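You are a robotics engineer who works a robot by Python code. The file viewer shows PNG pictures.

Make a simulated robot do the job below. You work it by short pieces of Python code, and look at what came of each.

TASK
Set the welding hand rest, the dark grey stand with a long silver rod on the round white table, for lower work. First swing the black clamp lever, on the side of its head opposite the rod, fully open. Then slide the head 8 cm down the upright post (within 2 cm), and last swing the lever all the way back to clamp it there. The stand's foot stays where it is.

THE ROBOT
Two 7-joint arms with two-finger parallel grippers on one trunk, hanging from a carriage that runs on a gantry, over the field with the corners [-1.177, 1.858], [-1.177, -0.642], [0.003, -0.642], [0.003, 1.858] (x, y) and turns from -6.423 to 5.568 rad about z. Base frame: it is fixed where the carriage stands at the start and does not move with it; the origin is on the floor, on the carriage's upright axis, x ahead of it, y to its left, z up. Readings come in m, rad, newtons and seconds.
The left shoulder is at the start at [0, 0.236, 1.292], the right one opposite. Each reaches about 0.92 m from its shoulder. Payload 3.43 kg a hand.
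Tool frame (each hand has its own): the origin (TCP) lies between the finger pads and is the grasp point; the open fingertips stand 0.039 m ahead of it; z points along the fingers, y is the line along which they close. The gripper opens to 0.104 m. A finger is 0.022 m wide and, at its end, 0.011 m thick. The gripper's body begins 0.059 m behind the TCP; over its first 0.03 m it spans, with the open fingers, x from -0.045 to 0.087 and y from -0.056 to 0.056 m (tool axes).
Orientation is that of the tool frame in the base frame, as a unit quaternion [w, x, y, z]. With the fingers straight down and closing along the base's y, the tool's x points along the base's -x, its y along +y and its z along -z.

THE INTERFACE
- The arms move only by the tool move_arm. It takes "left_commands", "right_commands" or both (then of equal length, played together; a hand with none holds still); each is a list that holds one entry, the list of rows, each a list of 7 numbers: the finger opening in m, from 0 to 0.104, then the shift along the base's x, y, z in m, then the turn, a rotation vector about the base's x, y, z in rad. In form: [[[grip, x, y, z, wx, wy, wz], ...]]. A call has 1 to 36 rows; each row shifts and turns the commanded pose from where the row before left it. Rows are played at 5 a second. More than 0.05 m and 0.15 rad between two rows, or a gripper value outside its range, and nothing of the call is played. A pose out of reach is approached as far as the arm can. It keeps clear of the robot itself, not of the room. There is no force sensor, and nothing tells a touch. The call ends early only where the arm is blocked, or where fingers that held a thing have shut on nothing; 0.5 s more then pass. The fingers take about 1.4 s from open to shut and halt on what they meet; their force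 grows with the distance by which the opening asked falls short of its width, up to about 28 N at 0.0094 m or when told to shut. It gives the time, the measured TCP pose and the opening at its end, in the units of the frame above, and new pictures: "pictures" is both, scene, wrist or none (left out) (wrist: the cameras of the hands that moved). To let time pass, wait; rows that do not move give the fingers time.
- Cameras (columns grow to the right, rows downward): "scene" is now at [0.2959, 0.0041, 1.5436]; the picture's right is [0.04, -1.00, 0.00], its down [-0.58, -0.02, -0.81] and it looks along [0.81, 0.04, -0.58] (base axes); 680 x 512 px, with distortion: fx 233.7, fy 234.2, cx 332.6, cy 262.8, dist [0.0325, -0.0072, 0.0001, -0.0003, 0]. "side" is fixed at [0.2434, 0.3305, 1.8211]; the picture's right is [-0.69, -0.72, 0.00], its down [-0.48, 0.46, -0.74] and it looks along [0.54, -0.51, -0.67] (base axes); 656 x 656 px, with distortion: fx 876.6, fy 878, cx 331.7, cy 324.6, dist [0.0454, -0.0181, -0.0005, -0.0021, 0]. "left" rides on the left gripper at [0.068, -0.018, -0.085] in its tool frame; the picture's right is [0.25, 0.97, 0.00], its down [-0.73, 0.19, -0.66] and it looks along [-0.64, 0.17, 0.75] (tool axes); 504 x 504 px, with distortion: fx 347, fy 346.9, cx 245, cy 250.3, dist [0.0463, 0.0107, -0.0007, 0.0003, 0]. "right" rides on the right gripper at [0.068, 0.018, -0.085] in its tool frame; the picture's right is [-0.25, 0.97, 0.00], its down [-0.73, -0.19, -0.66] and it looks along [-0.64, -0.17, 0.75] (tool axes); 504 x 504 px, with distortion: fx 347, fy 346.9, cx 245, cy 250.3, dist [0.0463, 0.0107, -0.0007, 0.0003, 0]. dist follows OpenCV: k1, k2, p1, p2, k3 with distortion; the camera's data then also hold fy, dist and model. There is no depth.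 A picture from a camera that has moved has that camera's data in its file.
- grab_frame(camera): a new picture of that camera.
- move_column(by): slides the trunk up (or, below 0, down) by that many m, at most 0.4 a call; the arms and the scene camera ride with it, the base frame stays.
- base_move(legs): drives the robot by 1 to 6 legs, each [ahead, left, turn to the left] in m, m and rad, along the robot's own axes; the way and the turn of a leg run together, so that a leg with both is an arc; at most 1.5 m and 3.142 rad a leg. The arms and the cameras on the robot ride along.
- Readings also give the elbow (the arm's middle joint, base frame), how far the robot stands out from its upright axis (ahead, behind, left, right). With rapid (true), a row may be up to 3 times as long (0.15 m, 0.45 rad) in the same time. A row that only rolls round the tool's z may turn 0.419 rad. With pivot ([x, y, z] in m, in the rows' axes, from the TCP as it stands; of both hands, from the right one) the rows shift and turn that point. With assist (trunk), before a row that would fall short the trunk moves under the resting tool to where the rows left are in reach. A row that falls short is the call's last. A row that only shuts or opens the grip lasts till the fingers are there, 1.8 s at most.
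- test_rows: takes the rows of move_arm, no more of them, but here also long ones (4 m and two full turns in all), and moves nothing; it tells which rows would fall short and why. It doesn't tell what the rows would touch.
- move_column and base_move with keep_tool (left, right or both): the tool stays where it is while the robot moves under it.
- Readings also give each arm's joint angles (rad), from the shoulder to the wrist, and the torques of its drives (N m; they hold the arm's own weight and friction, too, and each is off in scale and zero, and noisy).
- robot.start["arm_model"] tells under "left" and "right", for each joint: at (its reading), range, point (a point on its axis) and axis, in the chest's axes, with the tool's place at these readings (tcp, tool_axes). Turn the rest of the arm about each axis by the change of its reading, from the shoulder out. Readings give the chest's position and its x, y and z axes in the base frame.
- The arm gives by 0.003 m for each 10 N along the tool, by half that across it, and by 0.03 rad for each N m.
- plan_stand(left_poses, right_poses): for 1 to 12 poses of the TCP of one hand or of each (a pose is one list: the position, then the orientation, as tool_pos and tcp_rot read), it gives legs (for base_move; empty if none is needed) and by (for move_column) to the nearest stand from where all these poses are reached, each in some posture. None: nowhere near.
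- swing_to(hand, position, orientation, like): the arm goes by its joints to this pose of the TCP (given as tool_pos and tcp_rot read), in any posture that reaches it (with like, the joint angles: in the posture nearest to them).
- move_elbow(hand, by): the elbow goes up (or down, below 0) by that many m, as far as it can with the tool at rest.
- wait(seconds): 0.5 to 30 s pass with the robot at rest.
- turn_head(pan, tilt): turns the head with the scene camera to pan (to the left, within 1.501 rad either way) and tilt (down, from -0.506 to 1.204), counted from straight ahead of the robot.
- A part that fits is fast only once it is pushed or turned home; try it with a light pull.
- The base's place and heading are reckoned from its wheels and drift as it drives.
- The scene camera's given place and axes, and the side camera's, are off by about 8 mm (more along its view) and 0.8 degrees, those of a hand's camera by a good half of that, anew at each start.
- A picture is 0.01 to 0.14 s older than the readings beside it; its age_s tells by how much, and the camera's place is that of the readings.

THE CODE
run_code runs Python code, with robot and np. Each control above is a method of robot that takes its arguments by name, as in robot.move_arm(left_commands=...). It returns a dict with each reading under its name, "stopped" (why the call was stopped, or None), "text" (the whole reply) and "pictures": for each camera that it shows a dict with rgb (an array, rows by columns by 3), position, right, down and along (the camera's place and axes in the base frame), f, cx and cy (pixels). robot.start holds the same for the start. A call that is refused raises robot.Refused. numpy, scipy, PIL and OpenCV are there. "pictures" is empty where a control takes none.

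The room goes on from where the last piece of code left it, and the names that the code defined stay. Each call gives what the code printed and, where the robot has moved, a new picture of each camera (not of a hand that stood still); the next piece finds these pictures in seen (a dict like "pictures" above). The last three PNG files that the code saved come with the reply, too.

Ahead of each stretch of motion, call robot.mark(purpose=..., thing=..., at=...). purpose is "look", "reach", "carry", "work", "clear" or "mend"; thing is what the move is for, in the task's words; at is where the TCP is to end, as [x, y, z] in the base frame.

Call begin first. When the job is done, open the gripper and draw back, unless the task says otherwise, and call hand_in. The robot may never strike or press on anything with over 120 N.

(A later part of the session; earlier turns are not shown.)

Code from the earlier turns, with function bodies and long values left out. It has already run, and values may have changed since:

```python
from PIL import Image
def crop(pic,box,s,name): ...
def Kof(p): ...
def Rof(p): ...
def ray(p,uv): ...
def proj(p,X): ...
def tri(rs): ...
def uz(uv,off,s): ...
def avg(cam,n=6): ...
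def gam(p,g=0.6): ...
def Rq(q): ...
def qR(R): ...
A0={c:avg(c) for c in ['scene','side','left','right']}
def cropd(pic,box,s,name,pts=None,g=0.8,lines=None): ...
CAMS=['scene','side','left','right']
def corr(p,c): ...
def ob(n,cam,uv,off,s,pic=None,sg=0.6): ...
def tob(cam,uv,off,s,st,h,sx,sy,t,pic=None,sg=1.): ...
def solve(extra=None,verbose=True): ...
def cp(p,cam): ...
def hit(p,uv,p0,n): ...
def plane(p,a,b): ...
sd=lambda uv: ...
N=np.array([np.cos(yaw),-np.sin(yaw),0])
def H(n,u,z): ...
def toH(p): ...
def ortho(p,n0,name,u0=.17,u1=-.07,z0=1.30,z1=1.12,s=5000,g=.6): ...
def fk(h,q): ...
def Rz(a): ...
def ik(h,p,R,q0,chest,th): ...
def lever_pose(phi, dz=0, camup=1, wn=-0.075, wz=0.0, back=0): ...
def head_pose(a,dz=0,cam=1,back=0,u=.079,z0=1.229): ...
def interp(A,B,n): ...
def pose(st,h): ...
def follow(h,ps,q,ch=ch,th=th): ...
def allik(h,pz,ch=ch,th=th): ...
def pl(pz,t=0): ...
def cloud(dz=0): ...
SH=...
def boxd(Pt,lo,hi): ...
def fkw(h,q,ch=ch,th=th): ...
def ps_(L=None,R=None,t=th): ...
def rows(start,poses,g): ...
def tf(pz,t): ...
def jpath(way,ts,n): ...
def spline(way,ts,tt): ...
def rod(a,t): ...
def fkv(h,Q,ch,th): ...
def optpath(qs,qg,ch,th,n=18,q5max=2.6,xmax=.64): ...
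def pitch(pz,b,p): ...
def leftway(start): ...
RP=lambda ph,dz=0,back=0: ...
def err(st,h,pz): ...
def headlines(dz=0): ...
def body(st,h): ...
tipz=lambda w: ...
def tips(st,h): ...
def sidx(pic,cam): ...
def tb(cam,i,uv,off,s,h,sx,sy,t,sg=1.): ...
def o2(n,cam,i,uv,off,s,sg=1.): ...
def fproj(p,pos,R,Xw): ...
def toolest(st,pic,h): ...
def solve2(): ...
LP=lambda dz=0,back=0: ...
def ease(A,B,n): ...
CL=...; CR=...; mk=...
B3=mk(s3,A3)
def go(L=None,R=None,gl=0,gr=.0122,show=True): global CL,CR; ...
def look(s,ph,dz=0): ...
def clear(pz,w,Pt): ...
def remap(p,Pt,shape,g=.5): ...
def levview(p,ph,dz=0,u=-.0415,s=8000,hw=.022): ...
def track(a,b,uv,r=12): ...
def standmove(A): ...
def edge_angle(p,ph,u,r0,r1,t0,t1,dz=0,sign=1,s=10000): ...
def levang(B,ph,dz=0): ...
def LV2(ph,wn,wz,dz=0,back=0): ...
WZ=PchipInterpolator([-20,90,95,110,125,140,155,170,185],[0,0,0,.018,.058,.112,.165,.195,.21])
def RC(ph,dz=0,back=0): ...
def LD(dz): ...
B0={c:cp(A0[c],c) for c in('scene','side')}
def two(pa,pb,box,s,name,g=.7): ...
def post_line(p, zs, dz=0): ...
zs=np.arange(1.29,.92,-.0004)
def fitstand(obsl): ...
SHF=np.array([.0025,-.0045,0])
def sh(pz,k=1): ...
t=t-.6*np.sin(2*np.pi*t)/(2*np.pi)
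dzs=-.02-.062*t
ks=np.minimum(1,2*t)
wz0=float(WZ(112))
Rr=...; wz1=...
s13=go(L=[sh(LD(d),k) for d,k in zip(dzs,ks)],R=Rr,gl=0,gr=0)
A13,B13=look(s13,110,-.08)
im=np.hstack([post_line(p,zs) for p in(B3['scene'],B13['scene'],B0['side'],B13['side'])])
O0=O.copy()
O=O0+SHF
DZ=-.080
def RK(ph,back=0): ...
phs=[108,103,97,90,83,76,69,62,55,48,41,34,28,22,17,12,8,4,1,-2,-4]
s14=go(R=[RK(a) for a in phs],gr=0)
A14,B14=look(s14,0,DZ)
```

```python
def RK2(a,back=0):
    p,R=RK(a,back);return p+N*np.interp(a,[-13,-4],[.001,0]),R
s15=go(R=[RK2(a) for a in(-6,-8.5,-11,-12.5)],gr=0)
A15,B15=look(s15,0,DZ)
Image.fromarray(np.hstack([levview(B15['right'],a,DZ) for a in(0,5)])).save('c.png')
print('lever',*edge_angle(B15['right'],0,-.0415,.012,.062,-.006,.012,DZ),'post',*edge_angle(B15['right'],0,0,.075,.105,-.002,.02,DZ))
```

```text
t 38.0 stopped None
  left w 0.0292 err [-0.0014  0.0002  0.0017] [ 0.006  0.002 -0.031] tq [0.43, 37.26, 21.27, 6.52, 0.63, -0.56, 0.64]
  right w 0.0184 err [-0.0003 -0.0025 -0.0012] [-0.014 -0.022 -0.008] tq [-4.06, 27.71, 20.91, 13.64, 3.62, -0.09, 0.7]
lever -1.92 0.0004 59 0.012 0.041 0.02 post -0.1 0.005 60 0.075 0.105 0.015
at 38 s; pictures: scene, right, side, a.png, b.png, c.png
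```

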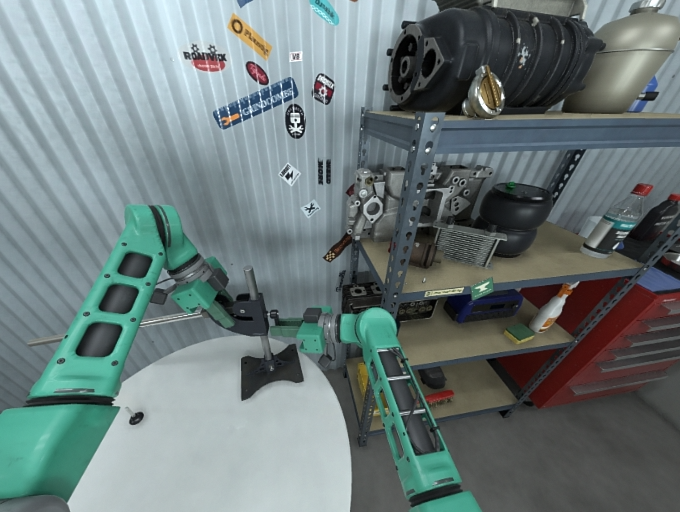

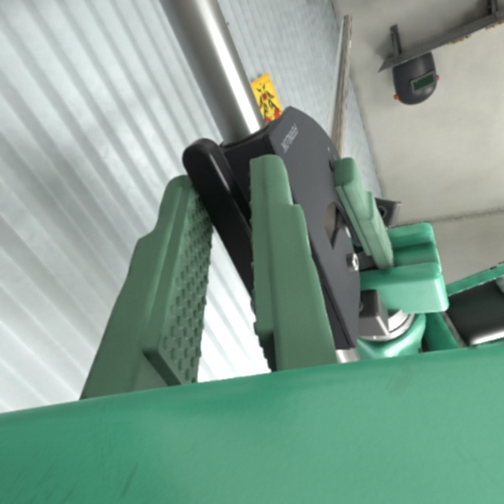

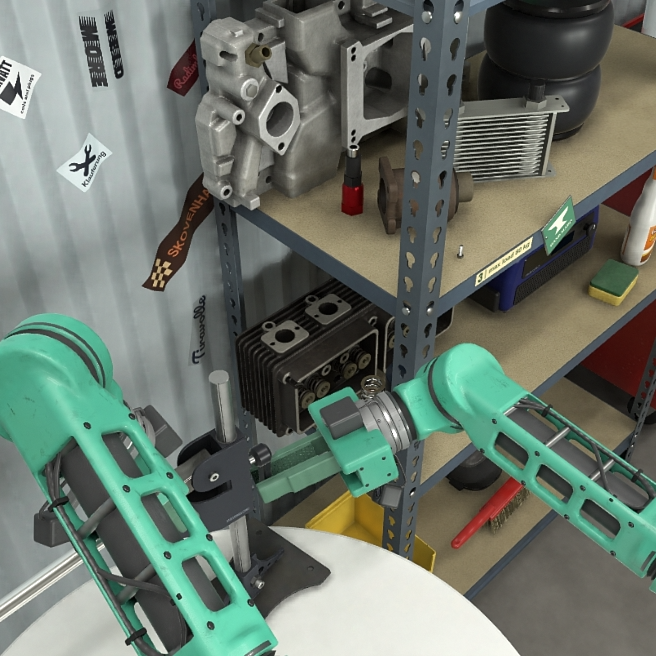

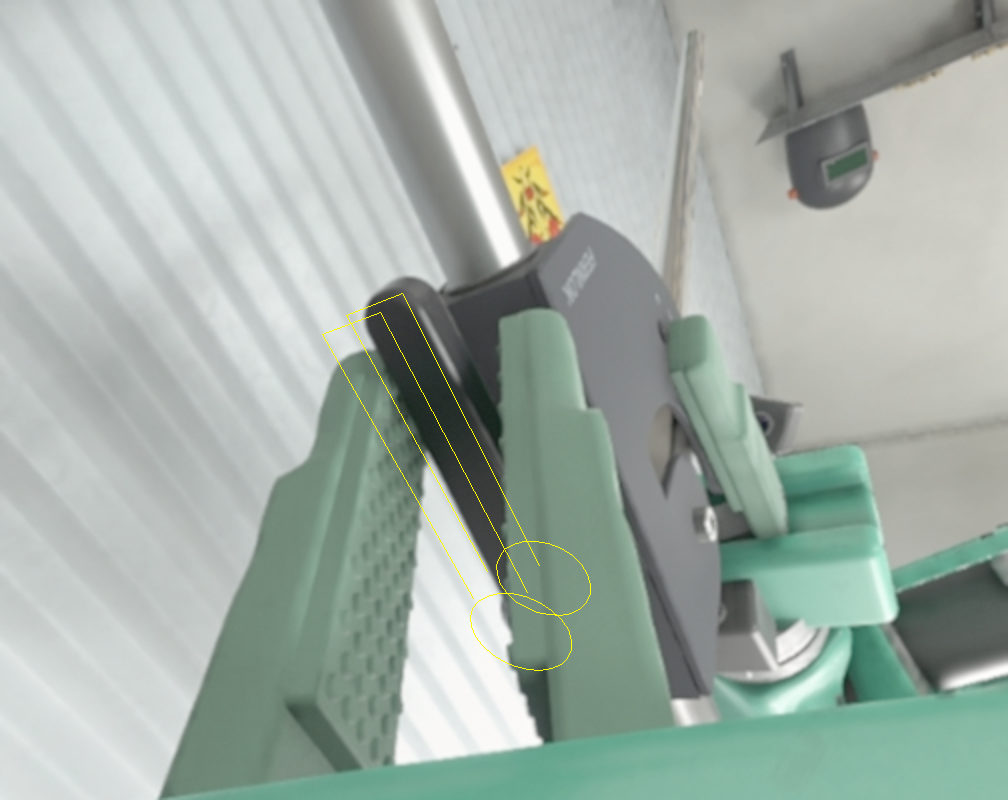

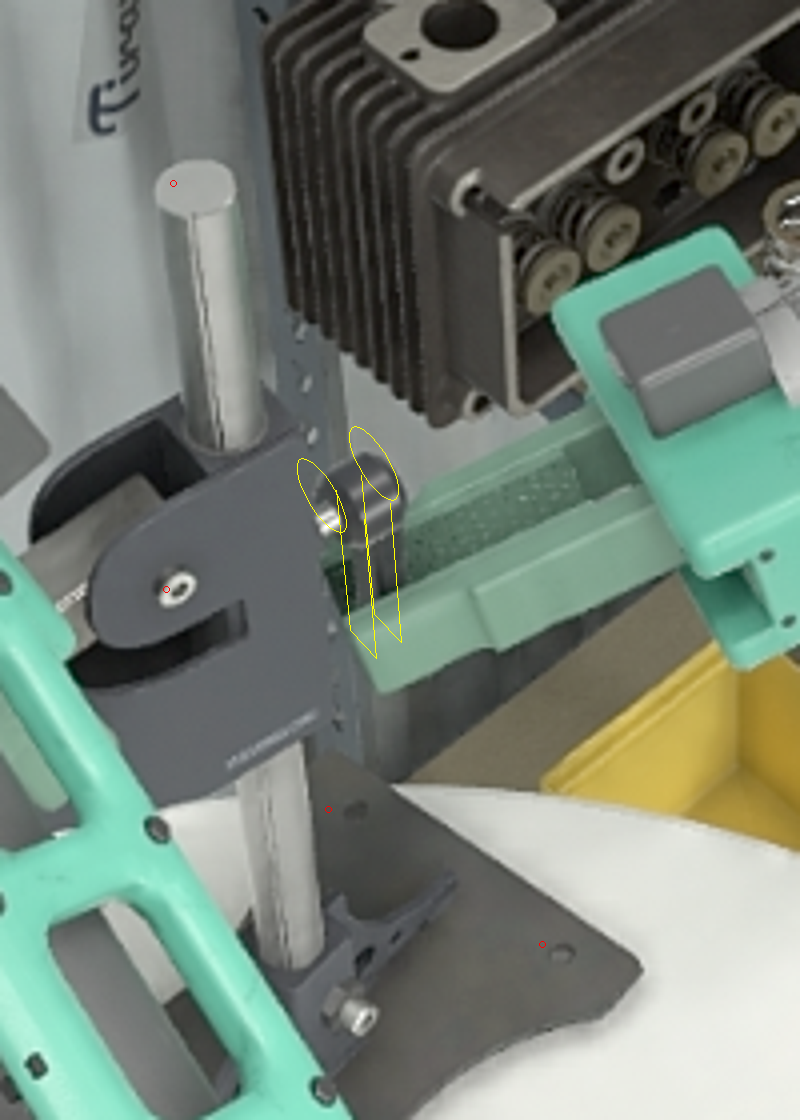

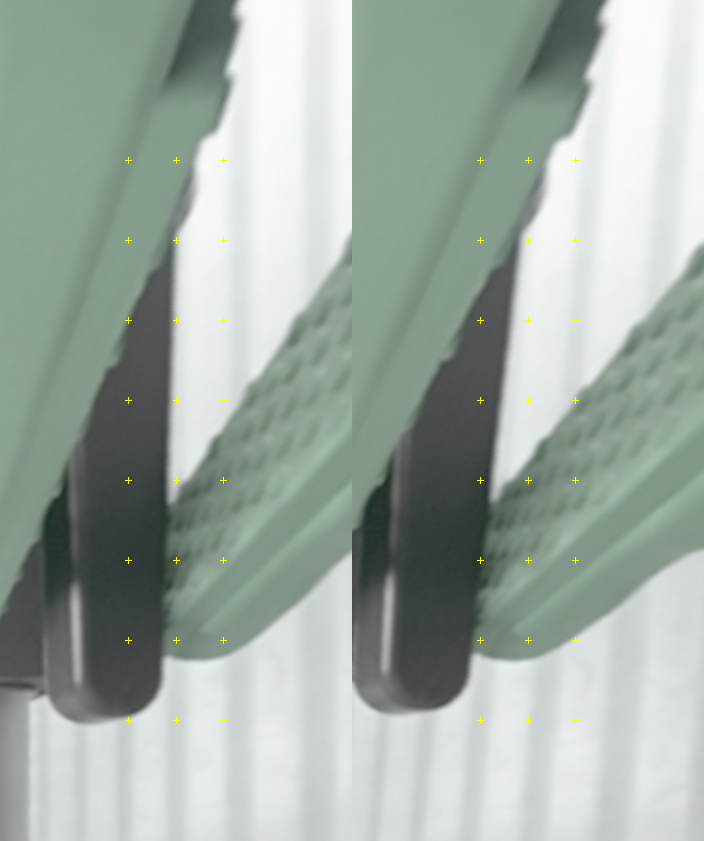

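```python
def RF(back,a=-2): 
    p,R=RK(a,back);return p-.0025*N,R
robot.mark(purpose='clear',thing='black clamp lever',at=[float(v) for v in RF(.075)[0]])
Rr=[RK(-8),RF(.0005),RF(.0005)]+[RF(b) for b in(.006,.018,.035,.053,.067,.075)]
print([clear(p,.04,SH).min().round(3) for p in Rr[-2:]])
s16=go(R=Rr,gr=[.0135,.0135,.025,.025,.025,.03,.04,.05,.05])
A16,B16=look(s16,0,DZ)
Image.fromarray(np.hstack([levview(B16['right'],0,DZ)])).save('c.png')
print('lever',*edge_angle(B16['right'],0,-.0415,.012,.062,-.003,.012,DZ),'post',*edge_angle(B16['right'],0,0,.075,.105,-.002,.02,DZ))
```

```text
[np.float64(0.108), np.float64(0.108)]
t 40.6 stopped None
  left w 0.0289 err [-0.0024 -0.0005  0.0004] [ 0.002  0.    -0.004] tq [2.72, 36.61, 19.89, 6.03, -0.07, -0.35, 0.08]
  right w 0.0494 err [-0.0014 -0.0006  0.0004] [ 0.    -0.002 -0.   ] tq [0.88, 23.69, 17.23, 10.69, 1.47, 0.83, -0.08]
lever -1.71 0.0071 100 0.012 0.062 0.044 post 0.65 0.009 50 0.075 0.1 0.103
at 41 s; pictures: scene, right, side, a.png, b.png, c.png
```

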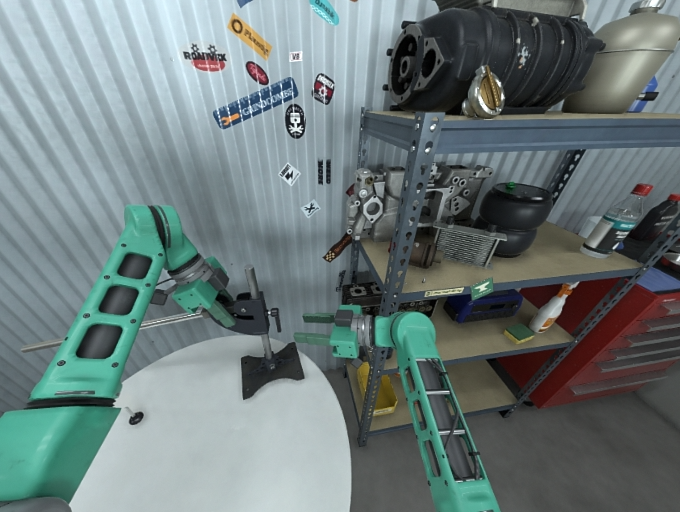

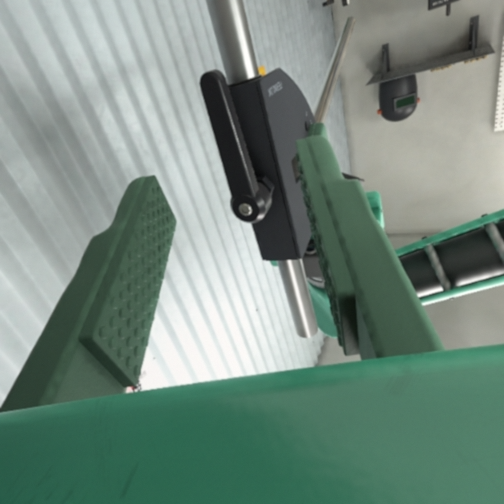

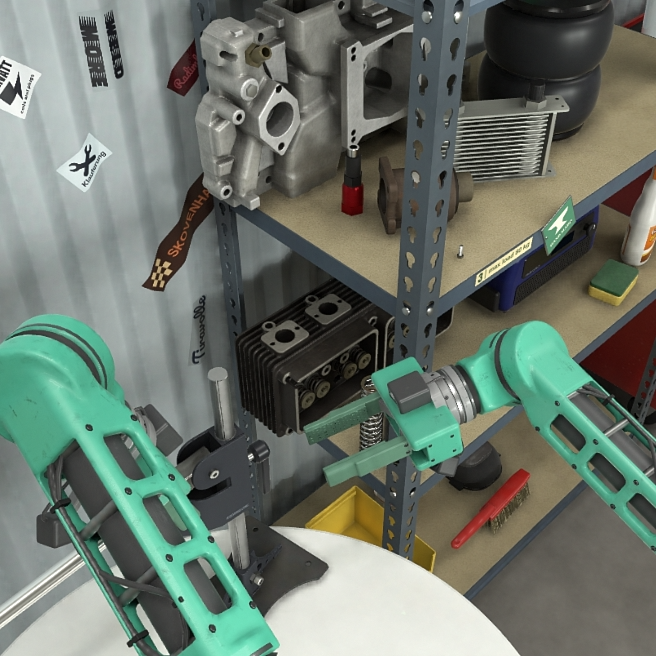

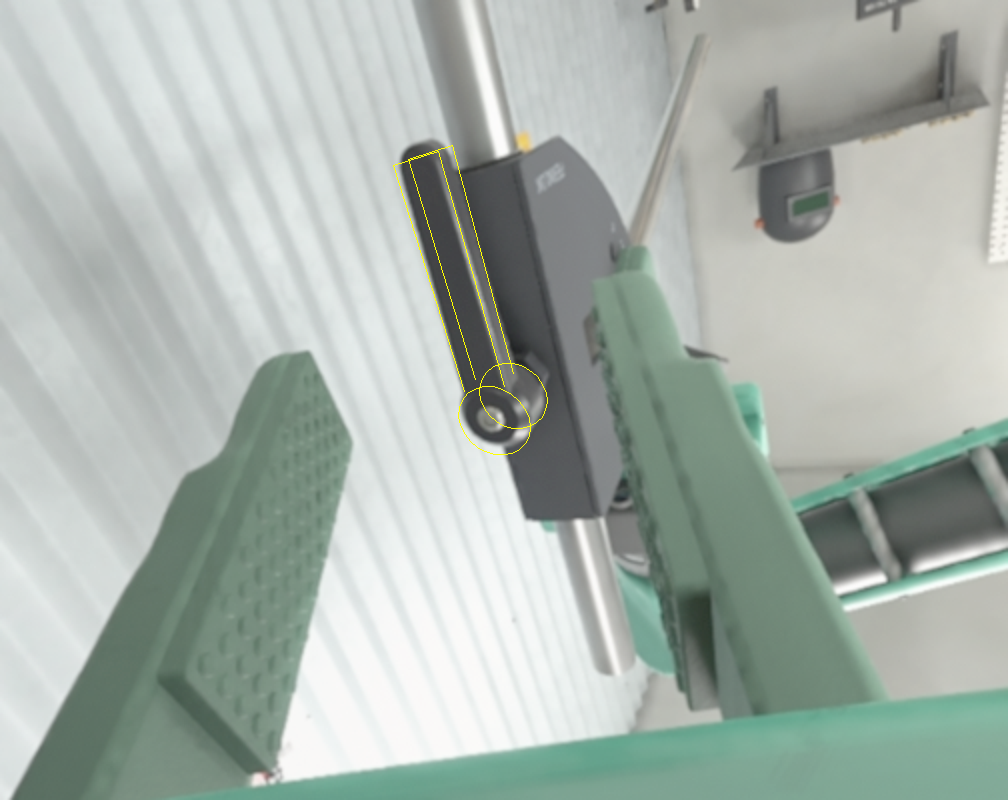

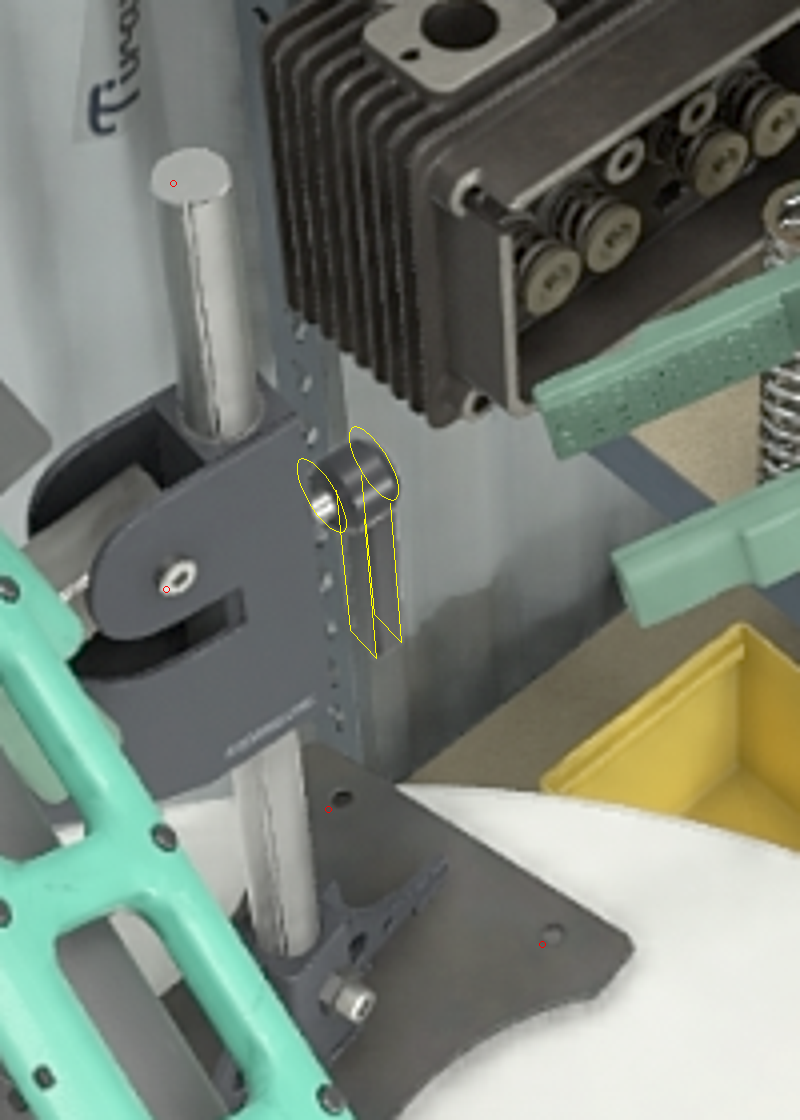

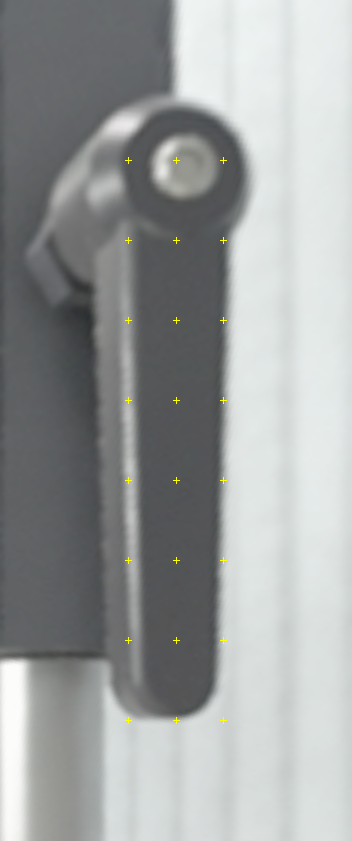

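```python
ST2=np.r_[cloud(.0035+DZ)]
G=CL
way=[G,pitch(G,6,H(0,.090,1.208)),pitch(G,17,H(-.028,.104,1.255)),pitch(G,22,H(-.13,.12,1.285))]
tt=np.arange(1,15)/14;tt=tt-.5*np.sin(2*np.pi*tt)/(2*np.pi)
Lr=[G]+spline(way,[0,.3,.57,1],tt)
gl=[.062]+list(np.interp(np.arange(14),[0,4],[.07,.104]))
Rr=[CR]+ease(CR,(CR[0]+[-.08,-.03,0],CR[1]),14);gr=[.05]+list(np.interp(np.arange(14),[0,6],[.06,.104]))
print([clear(p,g,ST2).min().round(3).item() for p,g in zip(Lr,gl)],min(clear(p,g,np.r_[ST2,SH]).min() for p,g in zip(Rr,gr)))
assert min(clear(p,g,ST2).min() for p,g in zip(Lr,gl))>.006
robot.mark(purpose='clear',thing='head of the welding hand rest',at=[float(v) for v in Lr[-1][0]])
s17=go(L=Lr,R=Rr,gl=gl,gr=gr)
A17={c:avg(c,4) for c in CAMS};B17=mk(s17,A17)
ortho(B17['side'],-.0145,'a.png',z0=1.30+DZ,z1=1.12+DZ)
Os=O.copy();O=O0;ortho(B0['side'],-.0145,'b.png');O=Os
two(A0['side'],A17['side'],(0,340,340,640),2,'c.png')
```

```text
[0.009, 0.017, 0.022, 0.025, 0.028, 0.033, 0.036, 0.042, 0.052, 0.063, 0.07, 0.077, 0.084, 0.091, 0.096] 0.07377132075083981
t 44.7 stopped None
  left w 0.1041 err [ 0.0001 -0.0014 -0.0003] [-0.003 -0.001 -0.003] tq [0.21, 24.57, 17.8, 3.98, 0.35, 0.09, -0.01]
  right w 0.1036 err [-0.0006 -0.0003  0.0016] [-0.    -0.002 -0.004] tq [1.57, 19.67, 16.55, 10.59, 1.41, 0.98, -0.03]
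at 45 s; pictures: scene, right, left, side, a.png, b.png, c.png
```

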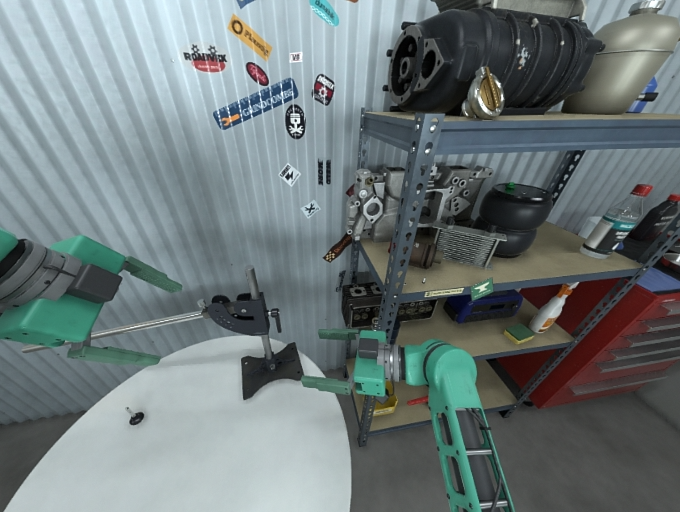

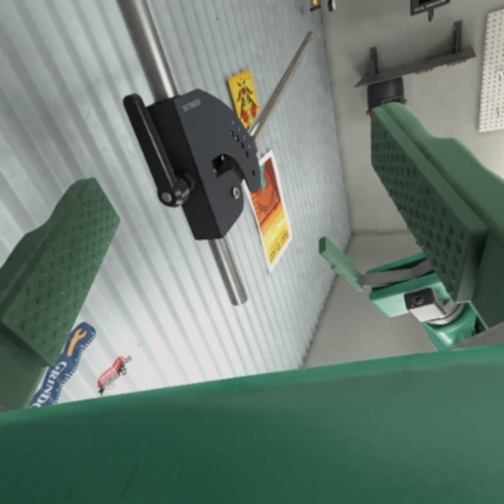

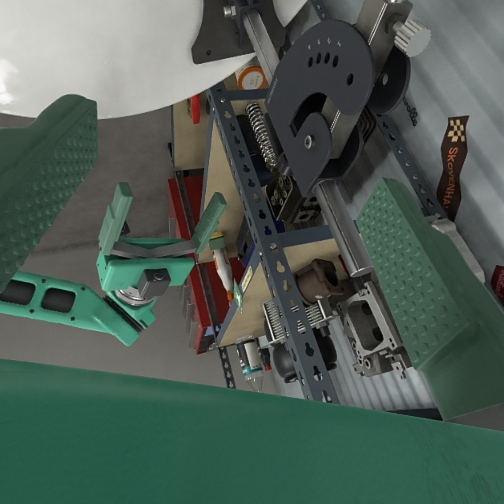

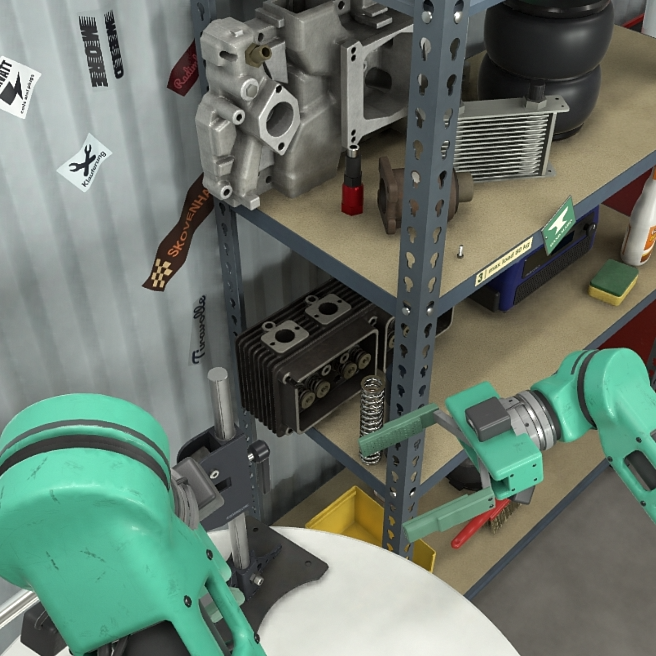

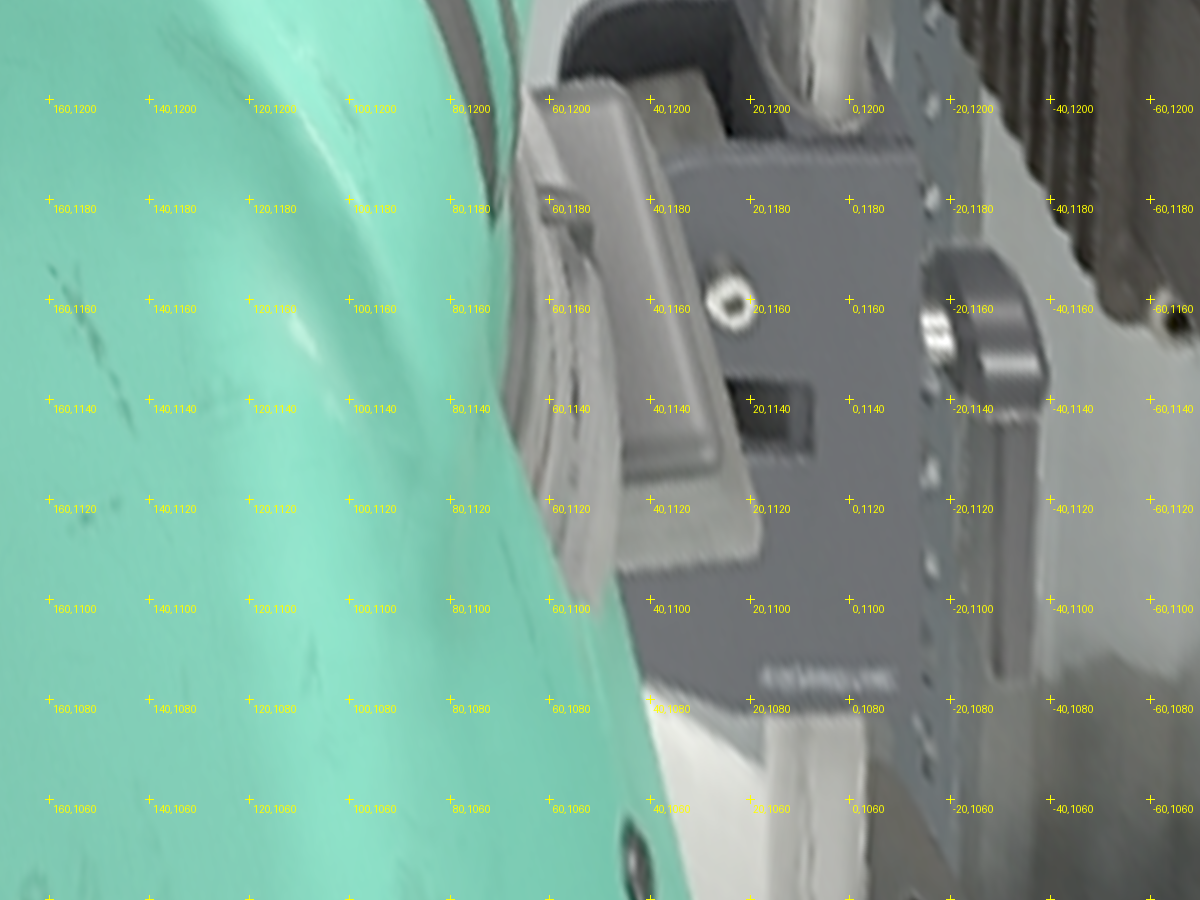

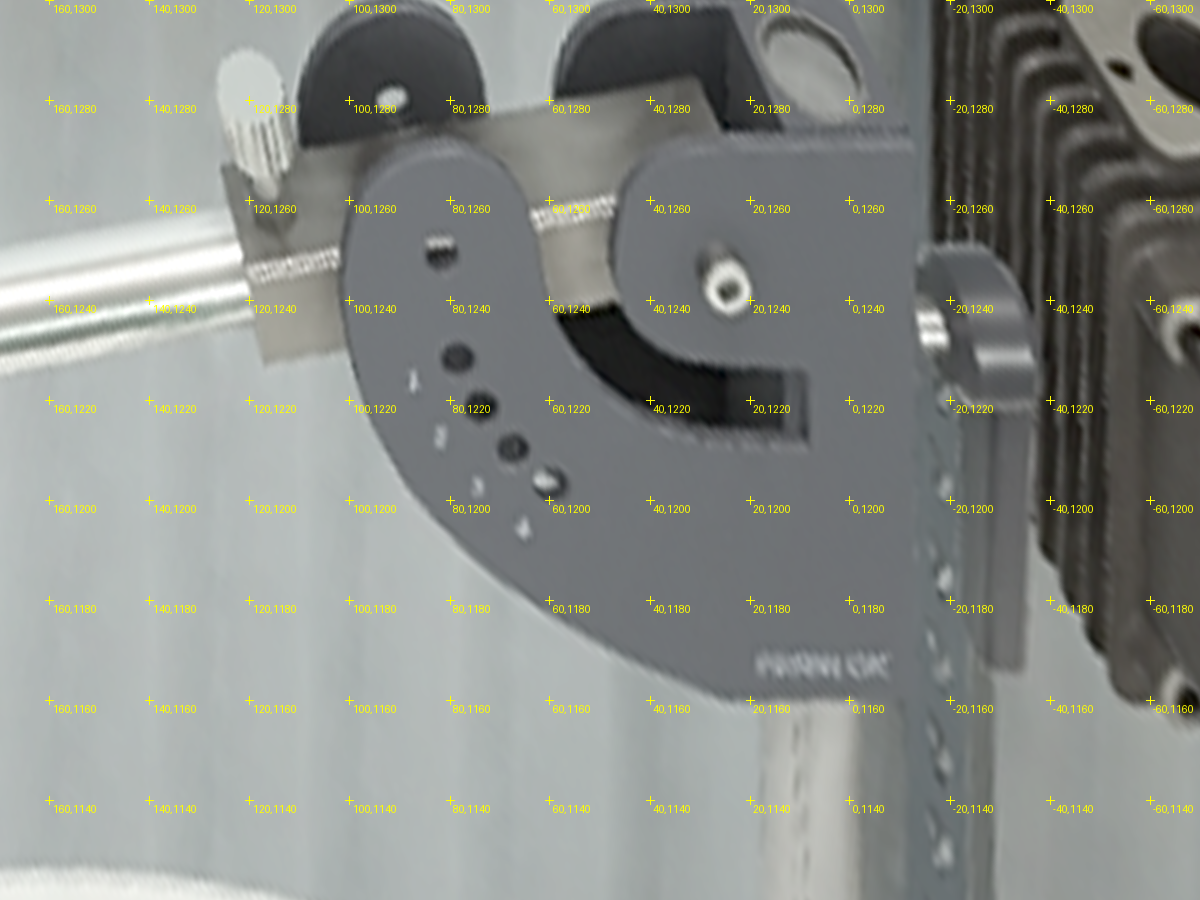

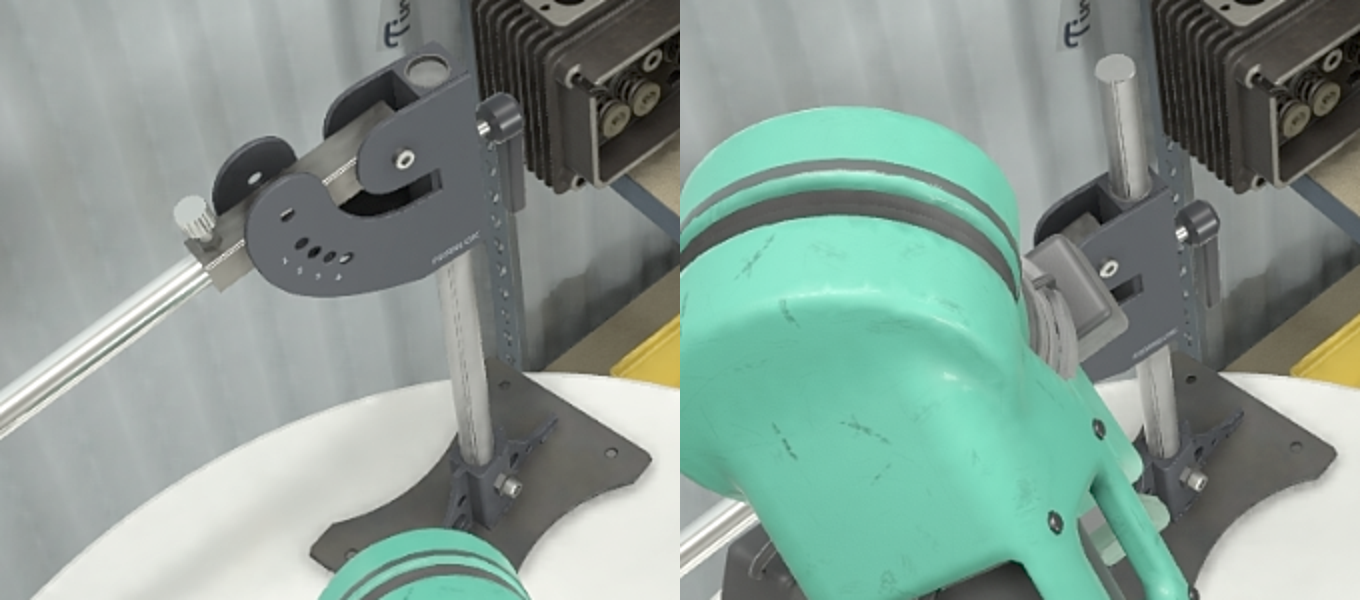

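Request:
hand_in()

```text
Handed in.
```

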